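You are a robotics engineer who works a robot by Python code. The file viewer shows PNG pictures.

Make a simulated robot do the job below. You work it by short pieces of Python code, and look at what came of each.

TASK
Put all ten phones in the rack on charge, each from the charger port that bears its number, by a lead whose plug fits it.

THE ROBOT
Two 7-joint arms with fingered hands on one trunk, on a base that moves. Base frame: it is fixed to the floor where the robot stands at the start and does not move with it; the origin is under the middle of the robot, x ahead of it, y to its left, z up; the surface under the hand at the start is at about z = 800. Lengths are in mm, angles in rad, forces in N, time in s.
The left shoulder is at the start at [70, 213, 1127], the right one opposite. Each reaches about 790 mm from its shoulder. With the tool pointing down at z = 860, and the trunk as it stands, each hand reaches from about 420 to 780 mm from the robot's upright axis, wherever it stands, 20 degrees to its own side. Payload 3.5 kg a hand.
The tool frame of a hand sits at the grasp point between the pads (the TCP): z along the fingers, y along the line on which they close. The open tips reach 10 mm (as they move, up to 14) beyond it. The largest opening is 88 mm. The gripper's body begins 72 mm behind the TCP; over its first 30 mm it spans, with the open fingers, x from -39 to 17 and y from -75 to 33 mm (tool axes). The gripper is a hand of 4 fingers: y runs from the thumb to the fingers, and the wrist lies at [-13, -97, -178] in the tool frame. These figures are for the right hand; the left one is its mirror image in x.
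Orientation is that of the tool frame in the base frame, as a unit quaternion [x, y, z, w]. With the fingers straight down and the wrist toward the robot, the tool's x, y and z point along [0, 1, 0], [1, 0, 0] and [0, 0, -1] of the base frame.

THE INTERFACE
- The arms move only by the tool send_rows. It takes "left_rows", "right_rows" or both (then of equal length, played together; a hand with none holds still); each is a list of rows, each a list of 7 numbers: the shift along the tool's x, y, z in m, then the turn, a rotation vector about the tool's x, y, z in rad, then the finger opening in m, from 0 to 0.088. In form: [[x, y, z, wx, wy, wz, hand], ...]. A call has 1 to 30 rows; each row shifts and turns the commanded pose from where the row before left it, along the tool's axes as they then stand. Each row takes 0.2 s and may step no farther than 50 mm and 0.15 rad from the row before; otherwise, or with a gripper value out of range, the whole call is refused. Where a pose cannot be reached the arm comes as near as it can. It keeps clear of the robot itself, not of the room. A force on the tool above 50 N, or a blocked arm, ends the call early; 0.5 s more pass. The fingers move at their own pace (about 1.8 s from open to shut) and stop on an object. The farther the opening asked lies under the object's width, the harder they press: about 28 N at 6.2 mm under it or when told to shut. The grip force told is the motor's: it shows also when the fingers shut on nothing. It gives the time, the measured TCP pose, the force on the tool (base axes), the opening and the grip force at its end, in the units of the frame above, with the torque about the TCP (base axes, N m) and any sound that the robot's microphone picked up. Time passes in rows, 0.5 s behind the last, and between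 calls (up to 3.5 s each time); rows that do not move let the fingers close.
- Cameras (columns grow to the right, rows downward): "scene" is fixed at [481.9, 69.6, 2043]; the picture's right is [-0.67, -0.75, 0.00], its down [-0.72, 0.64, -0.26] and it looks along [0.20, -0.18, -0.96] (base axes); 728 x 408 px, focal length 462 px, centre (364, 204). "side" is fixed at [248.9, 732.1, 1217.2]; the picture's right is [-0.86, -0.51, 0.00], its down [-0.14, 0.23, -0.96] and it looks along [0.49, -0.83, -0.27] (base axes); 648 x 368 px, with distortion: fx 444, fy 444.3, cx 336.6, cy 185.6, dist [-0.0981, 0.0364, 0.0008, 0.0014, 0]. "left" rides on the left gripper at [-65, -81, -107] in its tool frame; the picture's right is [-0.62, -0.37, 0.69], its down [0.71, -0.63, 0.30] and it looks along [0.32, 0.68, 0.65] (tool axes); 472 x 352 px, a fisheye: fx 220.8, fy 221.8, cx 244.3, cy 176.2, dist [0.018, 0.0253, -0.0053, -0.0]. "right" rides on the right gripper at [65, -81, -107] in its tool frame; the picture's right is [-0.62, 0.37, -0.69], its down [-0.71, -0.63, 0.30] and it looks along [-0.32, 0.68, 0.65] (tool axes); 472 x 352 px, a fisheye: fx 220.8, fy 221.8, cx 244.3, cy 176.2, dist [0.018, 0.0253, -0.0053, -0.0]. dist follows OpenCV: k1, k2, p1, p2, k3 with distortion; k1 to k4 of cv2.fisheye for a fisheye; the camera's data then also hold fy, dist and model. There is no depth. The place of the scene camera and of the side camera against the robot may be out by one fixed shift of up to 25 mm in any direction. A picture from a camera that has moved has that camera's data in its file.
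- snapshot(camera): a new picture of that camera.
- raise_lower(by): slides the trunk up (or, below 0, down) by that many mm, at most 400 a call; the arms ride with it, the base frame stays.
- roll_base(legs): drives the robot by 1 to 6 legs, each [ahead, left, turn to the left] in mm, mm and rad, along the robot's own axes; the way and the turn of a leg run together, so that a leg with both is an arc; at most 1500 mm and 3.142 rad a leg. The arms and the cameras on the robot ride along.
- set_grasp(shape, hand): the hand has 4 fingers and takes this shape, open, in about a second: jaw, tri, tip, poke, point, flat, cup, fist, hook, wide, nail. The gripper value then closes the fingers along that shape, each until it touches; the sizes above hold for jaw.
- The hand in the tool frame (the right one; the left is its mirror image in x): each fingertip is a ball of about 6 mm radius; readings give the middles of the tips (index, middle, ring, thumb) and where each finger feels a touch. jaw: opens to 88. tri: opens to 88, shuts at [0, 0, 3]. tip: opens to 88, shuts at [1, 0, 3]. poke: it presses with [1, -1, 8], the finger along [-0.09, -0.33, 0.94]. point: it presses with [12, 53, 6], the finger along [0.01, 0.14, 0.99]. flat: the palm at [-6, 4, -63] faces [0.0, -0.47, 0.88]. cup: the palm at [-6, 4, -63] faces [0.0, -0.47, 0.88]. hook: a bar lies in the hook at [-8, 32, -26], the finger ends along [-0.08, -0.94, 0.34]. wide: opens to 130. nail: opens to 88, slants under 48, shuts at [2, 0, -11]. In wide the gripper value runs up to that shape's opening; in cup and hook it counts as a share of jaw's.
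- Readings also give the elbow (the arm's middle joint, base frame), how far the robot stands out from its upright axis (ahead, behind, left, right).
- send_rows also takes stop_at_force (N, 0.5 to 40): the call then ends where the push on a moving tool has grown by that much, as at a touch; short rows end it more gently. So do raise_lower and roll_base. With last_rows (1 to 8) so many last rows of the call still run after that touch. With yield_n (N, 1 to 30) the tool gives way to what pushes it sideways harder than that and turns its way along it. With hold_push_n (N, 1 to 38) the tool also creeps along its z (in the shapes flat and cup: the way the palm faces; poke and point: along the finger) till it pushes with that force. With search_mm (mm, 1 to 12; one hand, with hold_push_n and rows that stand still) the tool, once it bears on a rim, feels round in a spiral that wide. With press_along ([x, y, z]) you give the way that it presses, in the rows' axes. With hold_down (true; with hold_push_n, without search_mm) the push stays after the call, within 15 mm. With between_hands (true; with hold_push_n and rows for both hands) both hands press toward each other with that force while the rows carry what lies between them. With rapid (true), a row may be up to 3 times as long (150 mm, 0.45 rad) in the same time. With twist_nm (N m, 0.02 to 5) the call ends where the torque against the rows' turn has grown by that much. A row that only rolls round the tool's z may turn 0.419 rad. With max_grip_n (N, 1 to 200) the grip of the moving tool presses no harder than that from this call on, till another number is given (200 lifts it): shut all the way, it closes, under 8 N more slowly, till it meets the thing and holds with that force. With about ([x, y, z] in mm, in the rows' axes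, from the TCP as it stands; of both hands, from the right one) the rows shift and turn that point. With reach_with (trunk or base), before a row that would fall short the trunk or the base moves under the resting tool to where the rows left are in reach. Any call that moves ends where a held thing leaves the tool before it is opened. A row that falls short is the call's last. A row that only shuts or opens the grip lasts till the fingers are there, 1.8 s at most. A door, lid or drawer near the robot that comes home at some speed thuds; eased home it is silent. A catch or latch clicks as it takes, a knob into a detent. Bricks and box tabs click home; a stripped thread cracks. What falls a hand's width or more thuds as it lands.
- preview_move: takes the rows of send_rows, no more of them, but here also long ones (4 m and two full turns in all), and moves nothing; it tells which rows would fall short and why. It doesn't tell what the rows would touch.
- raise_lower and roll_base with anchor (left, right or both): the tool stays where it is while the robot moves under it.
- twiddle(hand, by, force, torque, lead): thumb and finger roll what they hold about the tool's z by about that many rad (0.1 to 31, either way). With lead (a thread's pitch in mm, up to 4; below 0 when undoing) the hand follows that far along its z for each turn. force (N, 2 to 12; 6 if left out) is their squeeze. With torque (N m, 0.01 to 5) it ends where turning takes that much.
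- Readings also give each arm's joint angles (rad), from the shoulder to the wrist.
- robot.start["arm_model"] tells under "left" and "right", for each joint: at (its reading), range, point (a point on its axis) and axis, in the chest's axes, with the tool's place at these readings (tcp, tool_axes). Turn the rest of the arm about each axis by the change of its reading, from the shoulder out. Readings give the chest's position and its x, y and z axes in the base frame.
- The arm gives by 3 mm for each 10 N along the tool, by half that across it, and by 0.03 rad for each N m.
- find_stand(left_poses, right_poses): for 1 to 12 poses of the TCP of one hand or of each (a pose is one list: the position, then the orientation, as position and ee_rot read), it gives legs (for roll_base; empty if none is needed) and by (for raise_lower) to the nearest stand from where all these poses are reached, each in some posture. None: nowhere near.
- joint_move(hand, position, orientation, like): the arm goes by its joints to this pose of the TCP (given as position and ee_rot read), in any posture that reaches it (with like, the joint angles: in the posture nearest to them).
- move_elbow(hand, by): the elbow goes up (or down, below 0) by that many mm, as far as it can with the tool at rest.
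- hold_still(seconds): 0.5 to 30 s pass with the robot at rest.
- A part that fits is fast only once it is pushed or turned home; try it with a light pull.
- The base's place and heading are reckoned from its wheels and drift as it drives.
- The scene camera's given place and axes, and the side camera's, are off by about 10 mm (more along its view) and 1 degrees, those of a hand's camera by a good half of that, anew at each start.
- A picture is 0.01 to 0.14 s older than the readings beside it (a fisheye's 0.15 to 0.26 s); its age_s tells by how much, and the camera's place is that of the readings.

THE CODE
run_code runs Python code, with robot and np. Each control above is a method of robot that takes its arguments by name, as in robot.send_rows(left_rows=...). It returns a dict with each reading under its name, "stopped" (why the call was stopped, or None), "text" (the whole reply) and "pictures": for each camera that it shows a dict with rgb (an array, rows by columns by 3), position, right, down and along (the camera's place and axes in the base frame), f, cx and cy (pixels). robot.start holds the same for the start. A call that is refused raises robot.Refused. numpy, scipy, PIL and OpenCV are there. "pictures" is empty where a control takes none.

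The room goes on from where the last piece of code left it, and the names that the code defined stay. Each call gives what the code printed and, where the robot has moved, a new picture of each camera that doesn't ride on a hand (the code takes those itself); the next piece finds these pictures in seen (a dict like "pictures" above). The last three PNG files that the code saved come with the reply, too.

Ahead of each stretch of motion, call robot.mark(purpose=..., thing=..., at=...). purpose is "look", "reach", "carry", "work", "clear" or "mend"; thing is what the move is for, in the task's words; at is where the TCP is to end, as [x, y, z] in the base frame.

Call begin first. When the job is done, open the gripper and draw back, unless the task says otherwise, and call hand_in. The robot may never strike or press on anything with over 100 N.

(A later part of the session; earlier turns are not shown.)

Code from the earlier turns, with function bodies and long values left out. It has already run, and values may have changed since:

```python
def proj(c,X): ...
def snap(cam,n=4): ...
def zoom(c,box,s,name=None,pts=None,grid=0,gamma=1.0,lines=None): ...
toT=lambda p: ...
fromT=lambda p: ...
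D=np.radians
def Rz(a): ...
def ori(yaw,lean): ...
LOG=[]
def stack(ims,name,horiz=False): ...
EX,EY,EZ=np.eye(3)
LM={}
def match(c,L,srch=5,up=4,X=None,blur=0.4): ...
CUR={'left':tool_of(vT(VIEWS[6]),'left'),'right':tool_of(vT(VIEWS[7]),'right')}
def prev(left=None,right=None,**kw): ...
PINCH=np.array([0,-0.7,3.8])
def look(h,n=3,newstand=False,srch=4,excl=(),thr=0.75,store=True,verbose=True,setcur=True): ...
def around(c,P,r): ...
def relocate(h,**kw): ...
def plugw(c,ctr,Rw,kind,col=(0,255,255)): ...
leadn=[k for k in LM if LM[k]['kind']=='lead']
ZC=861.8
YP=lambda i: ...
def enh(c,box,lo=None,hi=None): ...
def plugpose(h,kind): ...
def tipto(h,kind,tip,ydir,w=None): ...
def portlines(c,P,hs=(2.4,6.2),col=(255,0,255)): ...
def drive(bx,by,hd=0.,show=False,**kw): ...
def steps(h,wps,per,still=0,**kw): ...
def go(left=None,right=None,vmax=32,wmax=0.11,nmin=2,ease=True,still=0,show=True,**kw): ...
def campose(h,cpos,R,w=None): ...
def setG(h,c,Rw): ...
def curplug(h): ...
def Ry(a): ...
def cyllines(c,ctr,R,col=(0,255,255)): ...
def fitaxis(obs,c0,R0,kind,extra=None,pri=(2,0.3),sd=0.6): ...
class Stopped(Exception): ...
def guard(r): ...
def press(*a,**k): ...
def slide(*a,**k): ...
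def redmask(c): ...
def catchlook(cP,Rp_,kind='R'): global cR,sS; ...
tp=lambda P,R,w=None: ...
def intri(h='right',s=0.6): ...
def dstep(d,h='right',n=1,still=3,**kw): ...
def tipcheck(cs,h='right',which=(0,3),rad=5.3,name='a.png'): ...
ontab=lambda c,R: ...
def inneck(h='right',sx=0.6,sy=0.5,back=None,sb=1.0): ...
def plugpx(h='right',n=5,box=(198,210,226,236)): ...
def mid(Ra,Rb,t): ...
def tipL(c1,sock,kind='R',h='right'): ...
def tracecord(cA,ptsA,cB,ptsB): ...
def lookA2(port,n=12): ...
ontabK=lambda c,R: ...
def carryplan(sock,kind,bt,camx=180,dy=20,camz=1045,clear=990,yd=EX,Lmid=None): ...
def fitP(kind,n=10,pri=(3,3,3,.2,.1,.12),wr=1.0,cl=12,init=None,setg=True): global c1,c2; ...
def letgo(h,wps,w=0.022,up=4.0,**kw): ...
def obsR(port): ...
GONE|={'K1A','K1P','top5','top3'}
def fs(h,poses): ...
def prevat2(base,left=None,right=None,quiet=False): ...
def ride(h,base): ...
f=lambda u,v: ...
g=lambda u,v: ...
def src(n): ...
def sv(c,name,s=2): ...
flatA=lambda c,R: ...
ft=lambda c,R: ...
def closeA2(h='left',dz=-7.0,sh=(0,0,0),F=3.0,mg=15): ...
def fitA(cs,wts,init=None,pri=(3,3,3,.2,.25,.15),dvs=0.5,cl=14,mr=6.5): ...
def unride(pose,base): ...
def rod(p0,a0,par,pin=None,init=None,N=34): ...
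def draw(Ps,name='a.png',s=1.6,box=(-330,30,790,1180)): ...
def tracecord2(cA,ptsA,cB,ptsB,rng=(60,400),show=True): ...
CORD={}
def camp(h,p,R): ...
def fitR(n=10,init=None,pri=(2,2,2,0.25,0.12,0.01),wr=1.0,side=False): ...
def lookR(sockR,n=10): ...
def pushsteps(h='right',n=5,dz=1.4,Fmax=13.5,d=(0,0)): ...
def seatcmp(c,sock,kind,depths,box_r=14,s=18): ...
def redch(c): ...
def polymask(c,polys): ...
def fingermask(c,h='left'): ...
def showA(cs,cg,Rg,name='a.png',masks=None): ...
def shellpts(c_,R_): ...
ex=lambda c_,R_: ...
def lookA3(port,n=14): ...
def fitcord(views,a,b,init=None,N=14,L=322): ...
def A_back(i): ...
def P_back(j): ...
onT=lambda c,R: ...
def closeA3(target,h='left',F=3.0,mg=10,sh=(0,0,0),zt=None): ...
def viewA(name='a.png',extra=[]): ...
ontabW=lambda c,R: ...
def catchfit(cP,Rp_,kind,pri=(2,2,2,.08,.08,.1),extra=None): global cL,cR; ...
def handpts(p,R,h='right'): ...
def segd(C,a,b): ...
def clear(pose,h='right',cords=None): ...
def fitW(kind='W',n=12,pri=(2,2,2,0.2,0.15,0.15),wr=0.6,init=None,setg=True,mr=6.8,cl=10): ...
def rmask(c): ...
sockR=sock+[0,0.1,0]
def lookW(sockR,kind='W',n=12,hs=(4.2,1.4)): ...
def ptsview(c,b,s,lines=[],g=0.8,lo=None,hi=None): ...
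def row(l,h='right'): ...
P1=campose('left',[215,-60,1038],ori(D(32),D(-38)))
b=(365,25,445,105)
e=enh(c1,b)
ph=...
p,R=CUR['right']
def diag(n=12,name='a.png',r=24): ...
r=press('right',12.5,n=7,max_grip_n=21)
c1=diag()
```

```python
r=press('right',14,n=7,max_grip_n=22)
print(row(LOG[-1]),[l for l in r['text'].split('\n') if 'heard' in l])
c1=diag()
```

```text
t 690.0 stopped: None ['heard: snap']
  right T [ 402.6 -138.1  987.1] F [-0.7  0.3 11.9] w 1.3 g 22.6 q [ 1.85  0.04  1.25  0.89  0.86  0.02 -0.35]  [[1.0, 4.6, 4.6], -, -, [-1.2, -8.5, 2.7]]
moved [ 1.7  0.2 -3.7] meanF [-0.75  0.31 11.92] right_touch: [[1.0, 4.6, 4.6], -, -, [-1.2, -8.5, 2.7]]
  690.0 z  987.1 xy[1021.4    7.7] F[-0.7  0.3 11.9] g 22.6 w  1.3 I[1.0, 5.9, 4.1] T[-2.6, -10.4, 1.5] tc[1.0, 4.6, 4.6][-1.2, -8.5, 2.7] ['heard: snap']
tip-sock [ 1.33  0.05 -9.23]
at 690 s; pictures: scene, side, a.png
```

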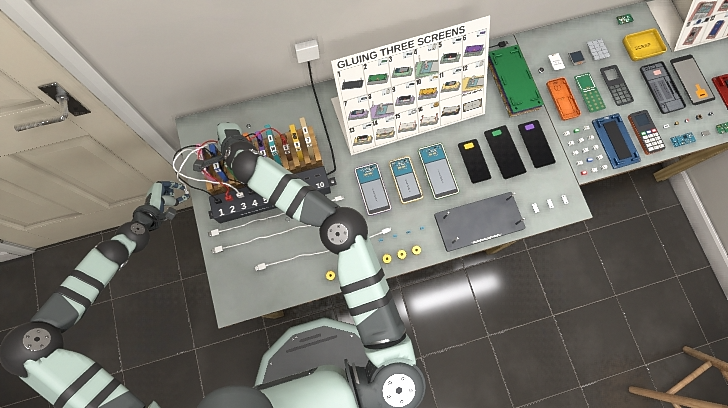

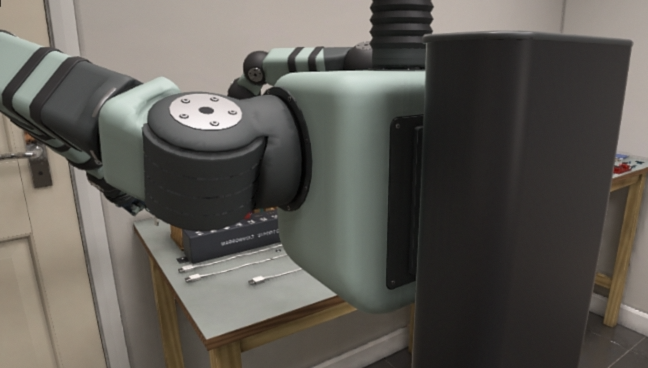

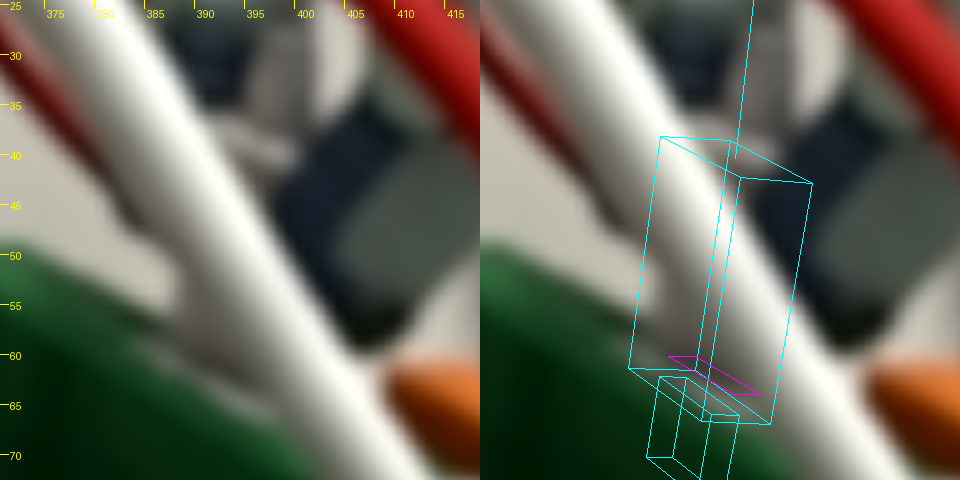

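```python
GONE.add('top2')
c2=look('right',4,excl=leadn,store=False,verbose=False,setcur=False)
def cl(c): return [([*proj(c,C)],(255,255,0)) for C in CORD.values()]
stack([zoom(c1,(0,0,472,352),2,lines=cl(c1)),zoom(c2,(0,0,472,352),2,lines=cl(c2))],'a.png')
for l in LOG[-17:-11]: print(l['t'],toT(l['right_position']).round(1))
p,R=CUR['right'];print(p,R)
for d in[(0,0,0),(0,-12,8),(0,-20,15),(-20,-22,20),(-50,-25,25),(-90,-30,30),(-130,-40,30),(0,-12,25),(-25,-15,30),(-60,-15,40),(-100,-20,50)]:
    print(d,clear((p+d,R),'right'))
zoom(snap('scene',3),(150,100,330,230),5,'b.png')
```

```text
661.9 [ 284.1 -177.1  995.9]
665.8 [ 376.7 -136.1 1006.5]
667.3 [ 399.2 -140.2 1001.4]
668.2 [ 399.  -139.1  998.1]
669.8 [ 400.8 -138.7  995.5]
671.3 [ 400.4 -138.5  993.1]
[ 402.31 -140.32  985.15] [[ 0.11  0.99  0.07]
 [ 0.92 -0.13  0.37]
 [ 0.38  0.02 -0.93]]
(0, 0, 0) {4: (-14, 13, [377, -193, 1060]), 2: (5, 3, [403, -143, 986]), 5: (13, 13, [370, -209, 1037])}
(0, -12, 8) {4: (-4, 2, [360, -172, 1060]), 2: (7, 0, [403, -143, 986]), 5: (14, 2, [361, -196, 1025])}
(0, -20, 15) {4: (-2, 2, [366, -178, 1062]), 5: (11, 2, [362, -197, 1028])}
(-20, -22, 20) {4: (2, 2, [348, -162, 1048]), 5: (4, 9, [368, -206, 1036])}
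(-50, -25, 25) {4: (-7, 5, [372, -186, 1062]), 5: (-5, 10, [365, -200, 1031])}
(-90, -30, 30) {4: (15, 4, [341, -156, 1038])}
(-130, -40, 30) {}
(0, -12, 25) {4: (-13, 2, [362, -174, 1061]), 2: (13, 0, [403, -135, 1000])}
(-25, -15, 30) {4: (-5, 2, [348, -162, 1048]), 5: (13, 9, [367, -204, 1034])}
(-60, -15, 40) {4: (-5, 8, [369, -182, 1062]), 5: (15, 10, [364, -199, 1029])}
(-100, -20, 50) {}
at 690 s; pictures: a.png, b.png
```

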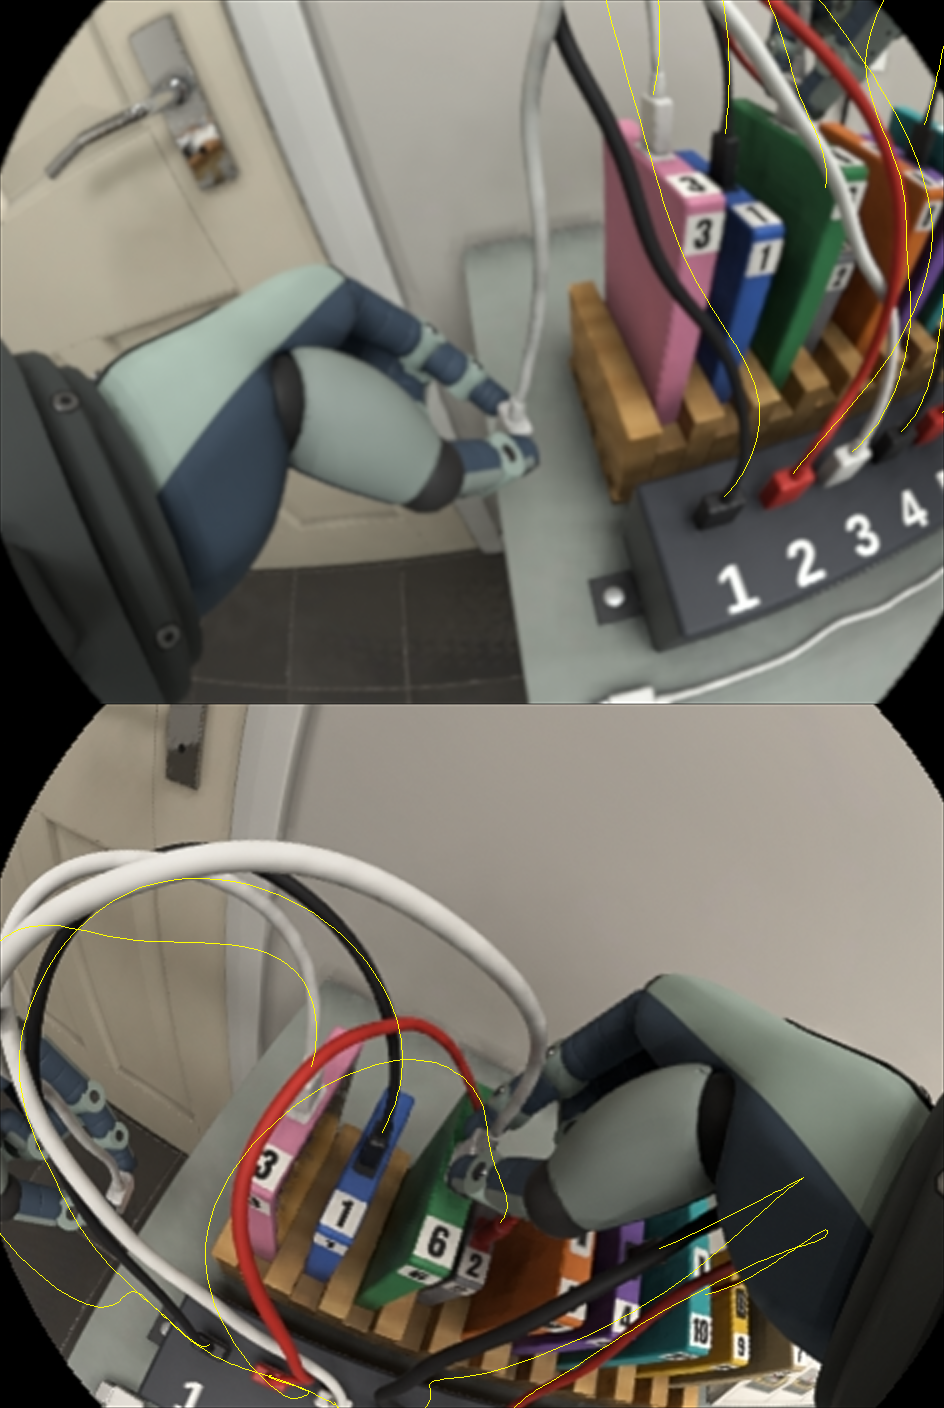

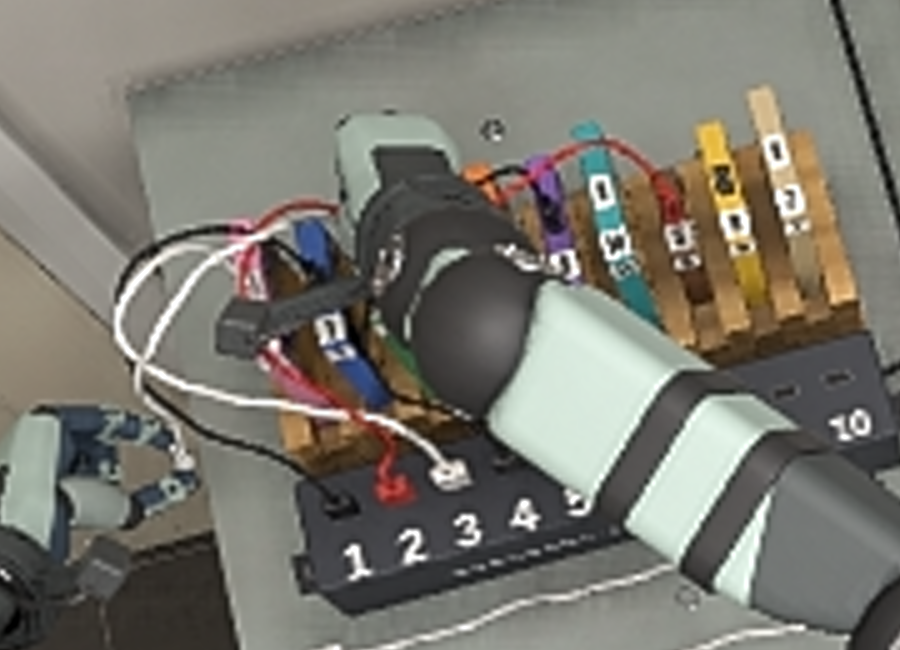

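```python
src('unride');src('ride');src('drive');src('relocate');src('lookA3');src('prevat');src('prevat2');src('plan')
port=np.array([308,YP(6),ZC]);bt=(-305,YP(6)-165,0.0)
p,R=CUR['right']
Robs=campose('right',[205,YP(6)-185,1025],ori(D(42),D(10)))
Rmid=(np.array([215,-415,1010.]),Robs[1],0.02)
wr=[(p+[-2,-9,22],R,0.022),(p+[-10,-22,60],R,0.022),(p+[-35,-38,105],R,0.022),(p+[-110,-55,105],ori(D(15),D(18)),0.02),unride(Rmid,bt)]
for w in wr: print(w[0].round(),clear(w,'right'))
Lh=tipto('left','A',port+[-75,12,45],EY)
wl=[(P1[0]+[-5,5,25],P1[1]),unride(Lh,bt)]
for w in wl: print((w[0]+w[1]@PINCH).round(),clear(w,'left'))
r=prev(left=wl,right=wr)
```

```text
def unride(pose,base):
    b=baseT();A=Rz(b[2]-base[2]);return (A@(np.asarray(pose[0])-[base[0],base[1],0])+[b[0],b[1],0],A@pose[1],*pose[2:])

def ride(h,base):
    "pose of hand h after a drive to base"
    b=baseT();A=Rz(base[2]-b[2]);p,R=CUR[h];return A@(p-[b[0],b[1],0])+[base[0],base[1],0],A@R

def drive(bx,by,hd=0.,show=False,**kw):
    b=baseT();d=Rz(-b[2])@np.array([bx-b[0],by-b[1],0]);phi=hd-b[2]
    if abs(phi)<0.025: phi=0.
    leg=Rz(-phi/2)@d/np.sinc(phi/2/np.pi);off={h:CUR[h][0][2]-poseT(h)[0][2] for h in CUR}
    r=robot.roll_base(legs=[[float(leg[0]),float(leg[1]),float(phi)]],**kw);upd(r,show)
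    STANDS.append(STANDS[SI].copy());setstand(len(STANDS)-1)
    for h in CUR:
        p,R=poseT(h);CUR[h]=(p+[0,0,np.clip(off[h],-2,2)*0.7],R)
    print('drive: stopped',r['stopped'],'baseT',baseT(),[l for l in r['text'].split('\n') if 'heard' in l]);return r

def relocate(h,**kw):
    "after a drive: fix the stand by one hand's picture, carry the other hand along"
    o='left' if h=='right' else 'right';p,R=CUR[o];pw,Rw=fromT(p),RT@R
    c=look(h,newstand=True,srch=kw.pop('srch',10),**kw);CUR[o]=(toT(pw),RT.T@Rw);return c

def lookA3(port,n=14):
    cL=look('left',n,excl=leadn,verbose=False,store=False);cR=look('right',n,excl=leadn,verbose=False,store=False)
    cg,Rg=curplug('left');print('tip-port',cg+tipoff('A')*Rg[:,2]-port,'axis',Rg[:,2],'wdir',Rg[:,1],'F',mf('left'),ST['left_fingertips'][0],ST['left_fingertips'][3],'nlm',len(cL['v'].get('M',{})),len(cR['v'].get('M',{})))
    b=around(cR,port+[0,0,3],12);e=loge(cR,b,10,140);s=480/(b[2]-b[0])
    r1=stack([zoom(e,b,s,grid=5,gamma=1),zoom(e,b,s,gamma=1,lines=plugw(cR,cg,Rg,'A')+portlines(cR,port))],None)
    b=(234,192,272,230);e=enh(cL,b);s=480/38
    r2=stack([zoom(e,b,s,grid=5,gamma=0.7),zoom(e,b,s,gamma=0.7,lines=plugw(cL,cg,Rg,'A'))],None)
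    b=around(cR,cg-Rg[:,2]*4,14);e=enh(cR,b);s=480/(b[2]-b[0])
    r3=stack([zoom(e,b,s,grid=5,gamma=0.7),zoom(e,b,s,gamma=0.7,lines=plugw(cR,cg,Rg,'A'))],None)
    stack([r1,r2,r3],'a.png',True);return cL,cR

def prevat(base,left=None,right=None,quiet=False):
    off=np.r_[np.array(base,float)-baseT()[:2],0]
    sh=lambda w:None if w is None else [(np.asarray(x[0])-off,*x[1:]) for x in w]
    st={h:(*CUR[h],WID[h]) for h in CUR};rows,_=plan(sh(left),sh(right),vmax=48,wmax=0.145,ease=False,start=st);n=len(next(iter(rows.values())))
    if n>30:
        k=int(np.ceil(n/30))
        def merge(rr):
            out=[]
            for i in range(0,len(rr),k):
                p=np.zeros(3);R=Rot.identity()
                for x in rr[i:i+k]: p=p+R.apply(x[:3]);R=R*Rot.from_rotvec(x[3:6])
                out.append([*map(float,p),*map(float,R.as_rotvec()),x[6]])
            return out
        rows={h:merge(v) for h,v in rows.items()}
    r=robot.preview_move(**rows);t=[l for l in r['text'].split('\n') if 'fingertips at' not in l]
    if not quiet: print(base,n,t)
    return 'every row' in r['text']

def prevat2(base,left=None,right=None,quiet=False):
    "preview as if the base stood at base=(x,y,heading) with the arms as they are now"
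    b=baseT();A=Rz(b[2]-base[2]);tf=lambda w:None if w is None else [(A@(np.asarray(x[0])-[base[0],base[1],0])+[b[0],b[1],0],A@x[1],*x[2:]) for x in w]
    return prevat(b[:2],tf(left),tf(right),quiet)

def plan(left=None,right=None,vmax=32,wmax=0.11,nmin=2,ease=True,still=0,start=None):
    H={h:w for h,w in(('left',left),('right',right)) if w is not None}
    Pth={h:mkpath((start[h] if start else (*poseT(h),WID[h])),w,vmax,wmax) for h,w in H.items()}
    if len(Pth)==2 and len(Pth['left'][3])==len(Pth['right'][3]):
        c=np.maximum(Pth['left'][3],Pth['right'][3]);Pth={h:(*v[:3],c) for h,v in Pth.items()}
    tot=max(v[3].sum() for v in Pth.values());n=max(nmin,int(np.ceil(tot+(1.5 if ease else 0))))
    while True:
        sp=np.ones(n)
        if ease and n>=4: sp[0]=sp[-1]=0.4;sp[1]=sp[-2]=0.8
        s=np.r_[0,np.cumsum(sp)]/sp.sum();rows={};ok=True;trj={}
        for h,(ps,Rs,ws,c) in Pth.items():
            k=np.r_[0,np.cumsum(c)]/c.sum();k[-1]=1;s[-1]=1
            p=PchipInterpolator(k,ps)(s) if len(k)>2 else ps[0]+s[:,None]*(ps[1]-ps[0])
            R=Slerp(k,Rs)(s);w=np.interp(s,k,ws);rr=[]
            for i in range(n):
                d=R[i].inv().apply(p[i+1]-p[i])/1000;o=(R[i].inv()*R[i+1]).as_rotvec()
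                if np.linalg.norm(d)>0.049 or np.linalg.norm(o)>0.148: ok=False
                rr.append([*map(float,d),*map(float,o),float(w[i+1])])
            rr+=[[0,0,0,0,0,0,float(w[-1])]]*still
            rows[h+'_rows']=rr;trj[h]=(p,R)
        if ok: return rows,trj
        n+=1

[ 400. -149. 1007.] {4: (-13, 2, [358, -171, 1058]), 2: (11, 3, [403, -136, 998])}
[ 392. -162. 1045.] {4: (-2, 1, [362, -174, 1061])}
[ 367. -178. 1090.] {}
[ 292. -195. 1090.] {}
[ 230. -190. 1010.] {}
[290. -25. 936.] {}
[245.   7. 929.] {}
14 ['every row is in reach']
at 690 s; pictures: scene, side
```

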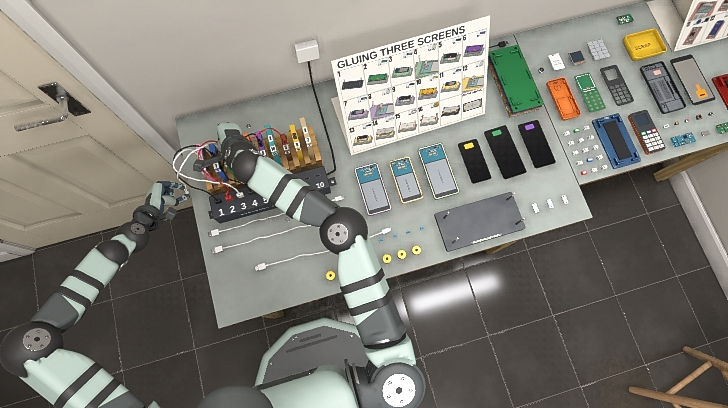

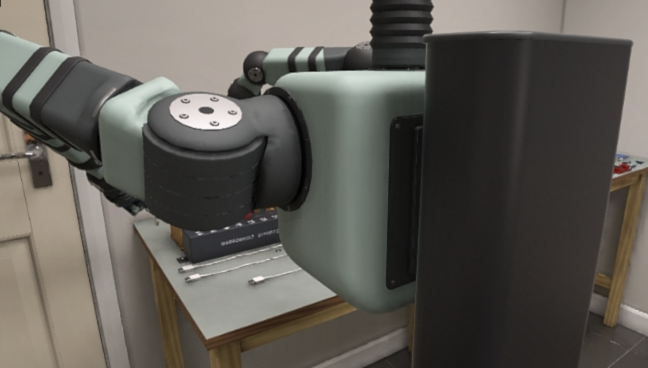

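```python
robot.mark(purpose='clear',thing='small white plug in phone 6',at=fromT(wr[-1][0]).tolist())
r=letgo('right',wr,w=0.022,up=5.0,left=wl)
zoom(snap('scene',3),(150,100,350,250),5,'a.png')
stack([zoom(snap('left',2),(0,0,472,352),1.5),zoom(snap('right',2),(0,0,472,352),1.5)],'b.png',True)
```

```text
t 691.9 stopped: None []
  right T [ 400.7 -140.9  983.8] F [-0.7 -0.1  0. ] w 21.9 g 0.0 q [ 1.85  0.04  1.25  0.9   0.87  0.02 -0.35] 
t 695.9 stopped: None []
  left T [242.   10.  933.1] F [-0.4 -0.   0.6] w 10.6 g 6.7 q [ 2.19 -0.27  0.55  2.    1.32  0.21  2.4 ]  [[-0.9, 6.5, 4.1], -, -, [0.1, -9.1, 2.8]]
  right T [ 229.7 -189.4 1006.5] F [ 0.6  0.4 -0.2] w 19.8 g 0.1 q [ 2.02  0.54  1.33  1.72  0.84 -0.18 -0.9 ]
at 696 s; pictures: scene, side, a.png, b.png
```

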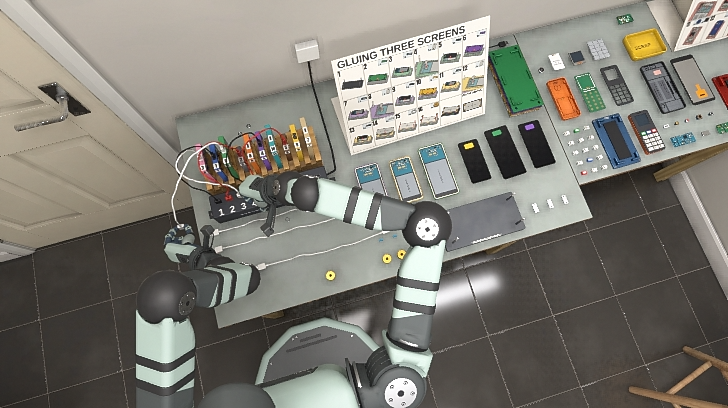

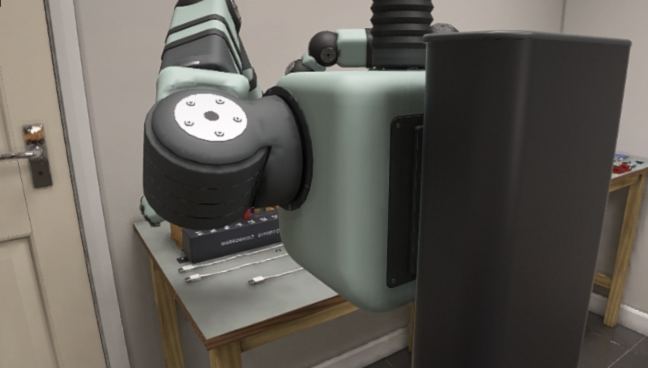

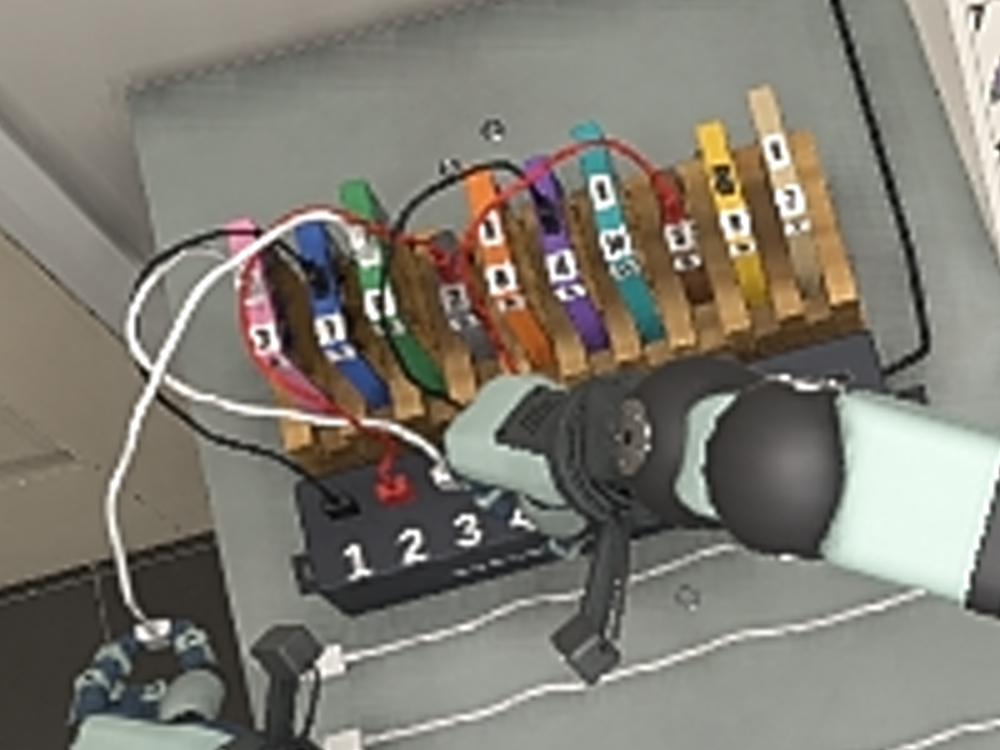

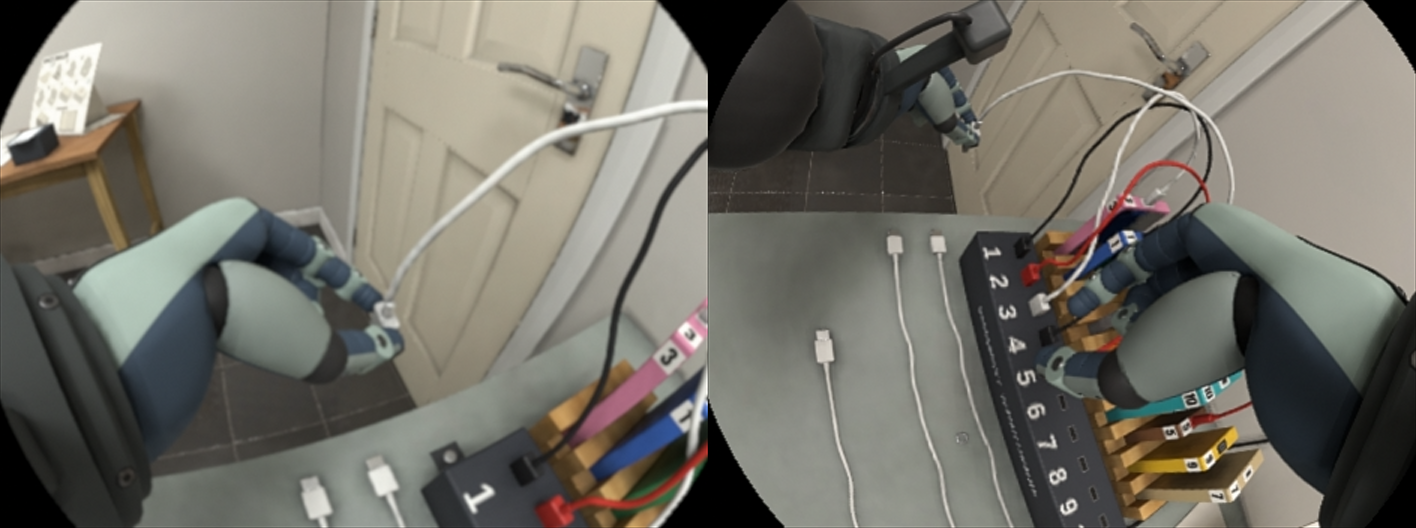

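```python
robot.mark(purpose='carry',thing='large white plug to port 6',at=fromT(Lh[0]).tolist())
r=drive(*bt)
cL=relocate('left',excl=leadn);cR=look('right',excl=leadn)
stack([zoom(cL,(0,0,472,352),1.5),zoom(cR,(0,0,472,352),1.5)],'b.png',True)
cg,Rg=curplug('left');b=(234,192,272,230);e=enh(cL,b);s=480/38
b2=around(cR,cg,16);e2=enh(cR,b2)
stack([zoom(e,b,s,grid=5,gamma=0.7),zoom(e,b,s,gamma=0.7,lines=plugw(cL,cg,Rg,'A')),zoom(e2,b2,15,lines=plugw(cR,cg,Rg,'A'))],'a.png',True)
```

```text
drive: stopped None baseT [-299.49 -390.33   -0.  ] []
left n 17 inl 16 med 0.25 dv [-1.8  -3.94 -0.12] [ 0.89  0.63 -0.82] sd [0.32 0.42 0.34]
baseT [-301.37 -393.87   -0.  ]
  pinch at [ 230.65 -213.25  929.41] was [ 234.31 -210.38  930.2 ] dR [ 0.51  0.6  -0.06]
right n 26 inl 23 med 0.21 dv [0.88 2.26 0.11] [ 1.94 -0.21 -2.48] sd [0.46 0.47 0.43]
  pinch at [ 213.54 -411.24 1001.79] was [ 212.62 -412.41 1003.96] dR [ 0.29  0.11 -3.71]
at 698 s; pictures: scene, side, b.png, a.png
```

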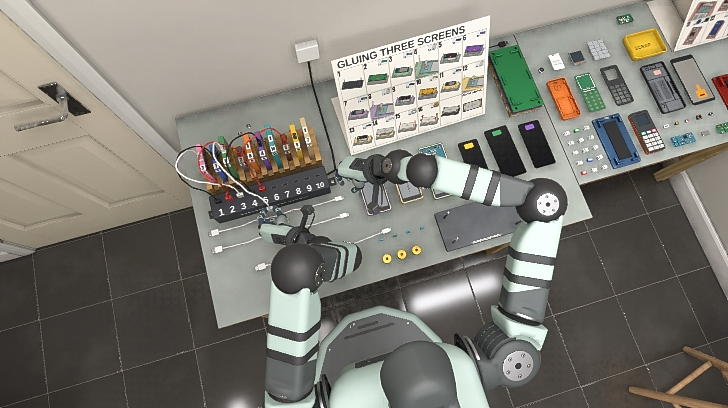

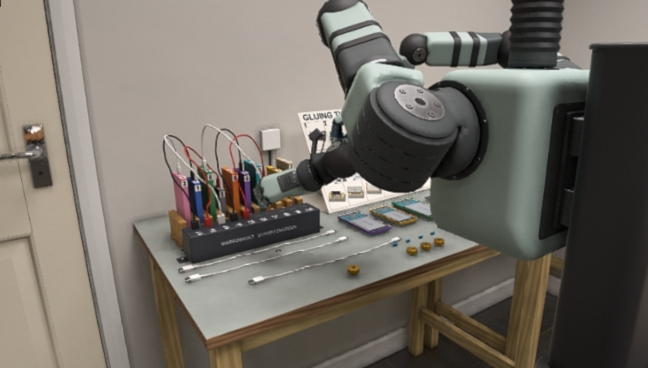

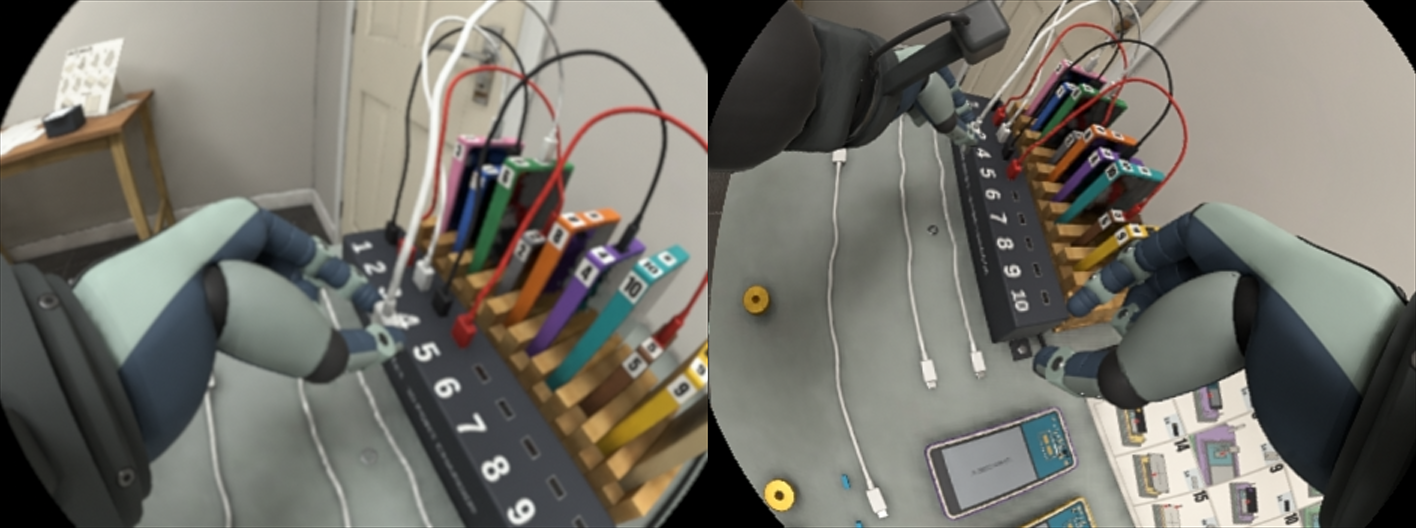

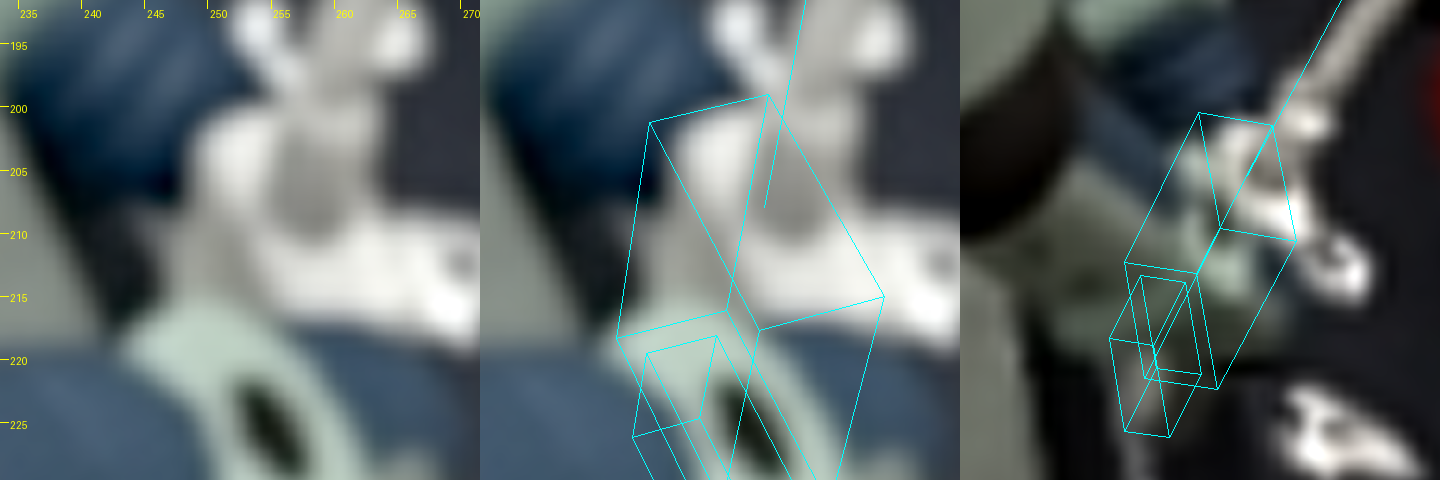

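```python
La=tipto('left','A',port+[-22,-1,16],EY);Lb=tipto('left','A',port+[0,0,3.5],EY)
Robs=campose('right',[205,YP(6)-185,1025],ori(D(42),D(10)),0.02)
print((Robs[0]+Robs[1]@PINCH).round(),clear(Lb,'left'),clear(La,'left'))
robot.mark(purpose='carry',thing='large white plug to port 6',at=fromT(Lb[0]).tolist())
r=go(left=[La,Lb],right=[Robs],vmax=26,still=2)
cL,cR=lookA3(port)
```

```text
[ 292. -395.  908.] {5: (10, 3, [309, -201, 892])} {}
t 700.4 stopped: None []
  left T [ 305.4 -230.3  891.9] F [ 0.1  0.1 -0.3] w 10.6 g 6.7 q [ 1.98 -0.32  0.41  1.55  1.21  0.2   2.14]  [[-0.4, 7.0, 3.2], -, -, [0.2, -9.4, 2.5]]
  right T [ 292.7 -396.5  912.4] F [0.1 0.1 0. ] w 19.8 g 0.0 q [ 1.8   0.33  1.19  1.31  0.65 -0.22 -1.1 ] 
tip-port [0.89 0.74 4.12] axis [ 0.  0. -1.] wdir [0. 1. 0.] F [ 0.08  0.09 -0.29] [-0.5, 10.1, 2.8] [0.0, -12.4, 3.5] nlm 10 16
at 700 s; pictures: scene, side, a.png
```

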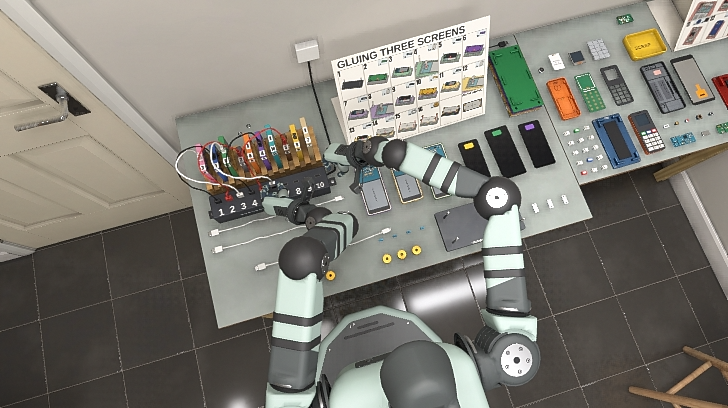

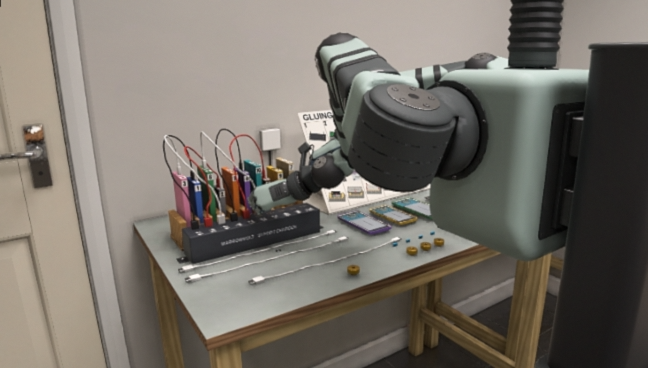

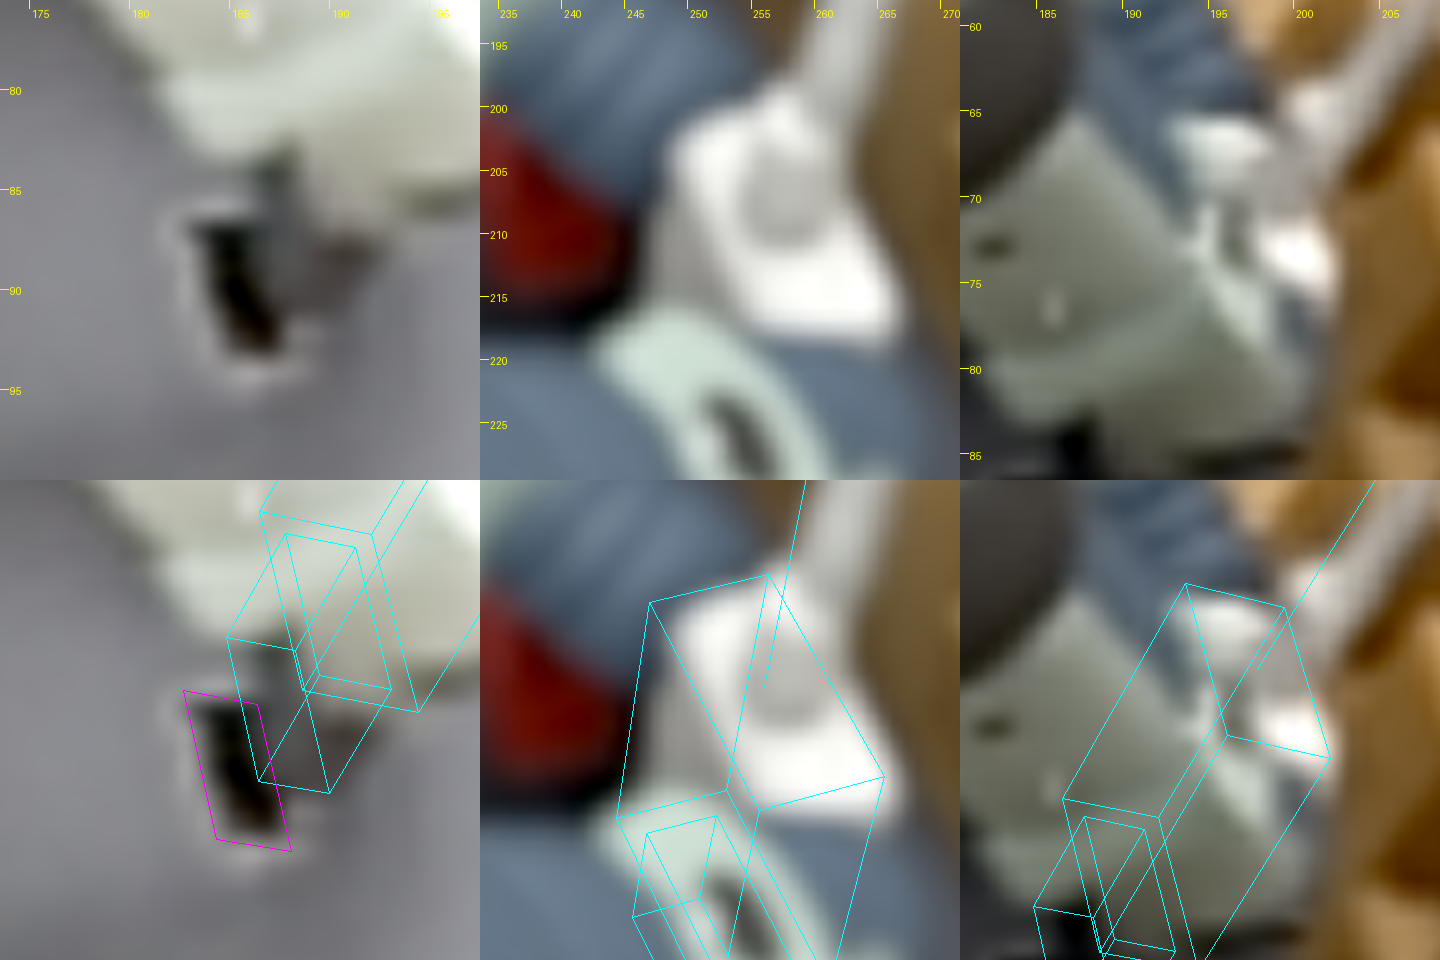

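```python
cg,Rg=curplug('left');setG('left',cg+[0.55,-0.6,0],Rg)
Lb=tipto('left','A',port+[0,0,1.5],EY);Lc=tipto('left','A',port+[0,0,-5],EY)
robot.mark(purpose='work',thing='large white plug into port 6',at=fromT(Lc[0]).tolist())
r=guard(steps('left',[Lb,Lc],[2,5],still=2,stop_at_force=3,max_grip_n=8))
cL,cR=lookA3(port)
```

```text
t 702.2 stopped stopped in row 7 (left hand): the force  [] cmd [-1.41 -0.13 -9.11] read [-3.29 -1.69 -5.7 ] F [-0.81  0.71  0.9 ] g 7.5 left_touch: [[-0.2, 7.2, 3.4], -, -, [0.1, -9.0, 2.0]]
tip-port [-0.69 -0.38 -1.11] axis [ 0.  0. -1.] wdir [-0.  1.  0.] F [-0.81  0.71  0.9 ] [-1.5, 11.1, 3.4] [0.7, -12.9, 2.2] nlm 12 15
at 702 s; pictures: scene, side, a.png
```

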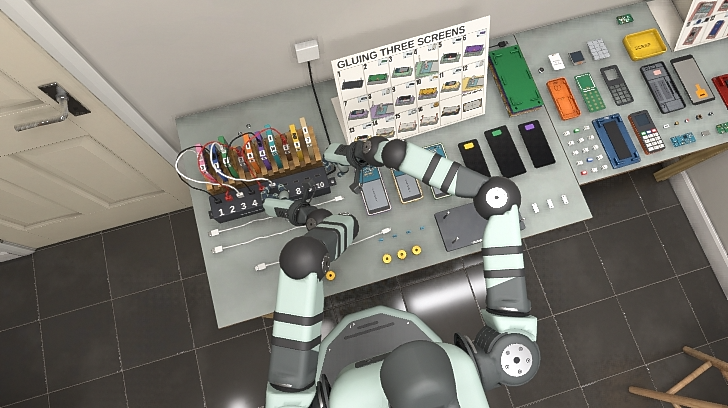

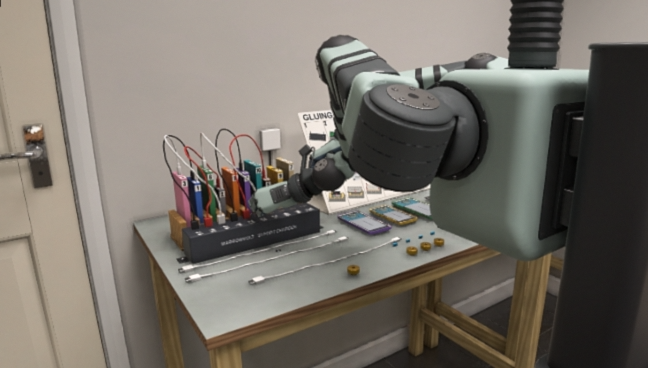

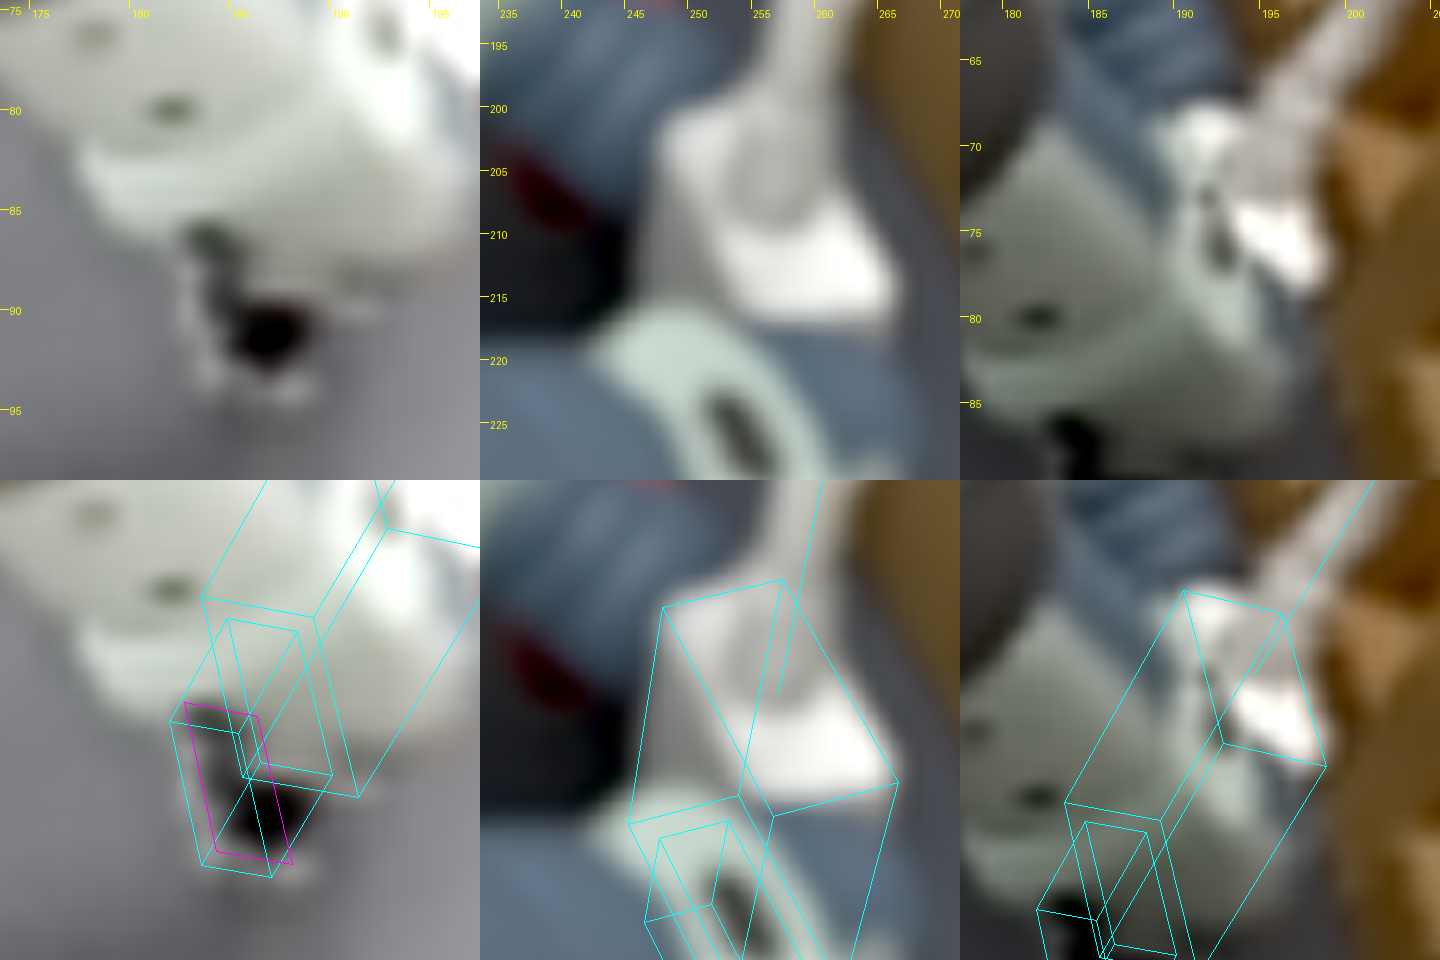

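```python
r=press('left',7,n=5,max_grip_n=18)
cL,cR=lookA3(port)
```

```text
t 703.5 stopped: None []
  left T [ 302.  -230.1  883.6] F [-0.8 -0.4  3.9] w 10.3 g 17.9 q [ 1.95 -0.32  0.41  1.55  1.21  0.21  2.16]  [[-1.2, 7.1, 3.1], -, -, [0.2, -9.2, 3.1]]
moved [-0.06  1.88 -2.6 ] meanF [-0.8  -0.42  3.93] left_touch: [[-1.2, 7.1, 3.1], -, -, [0.2, -9.2, 3.1]]
tip-port [-0.66 -0.72 -2.88] axis [ 0.  0. -1.] wdir [-0.  1.  0.] F [-0.8  -0.42  3.93] [-0.9, 8.2, 3.2] [-0.6, -12.4, 3.9] nlm 11 17
at 704 s; pictures: scene, side, a.png
```

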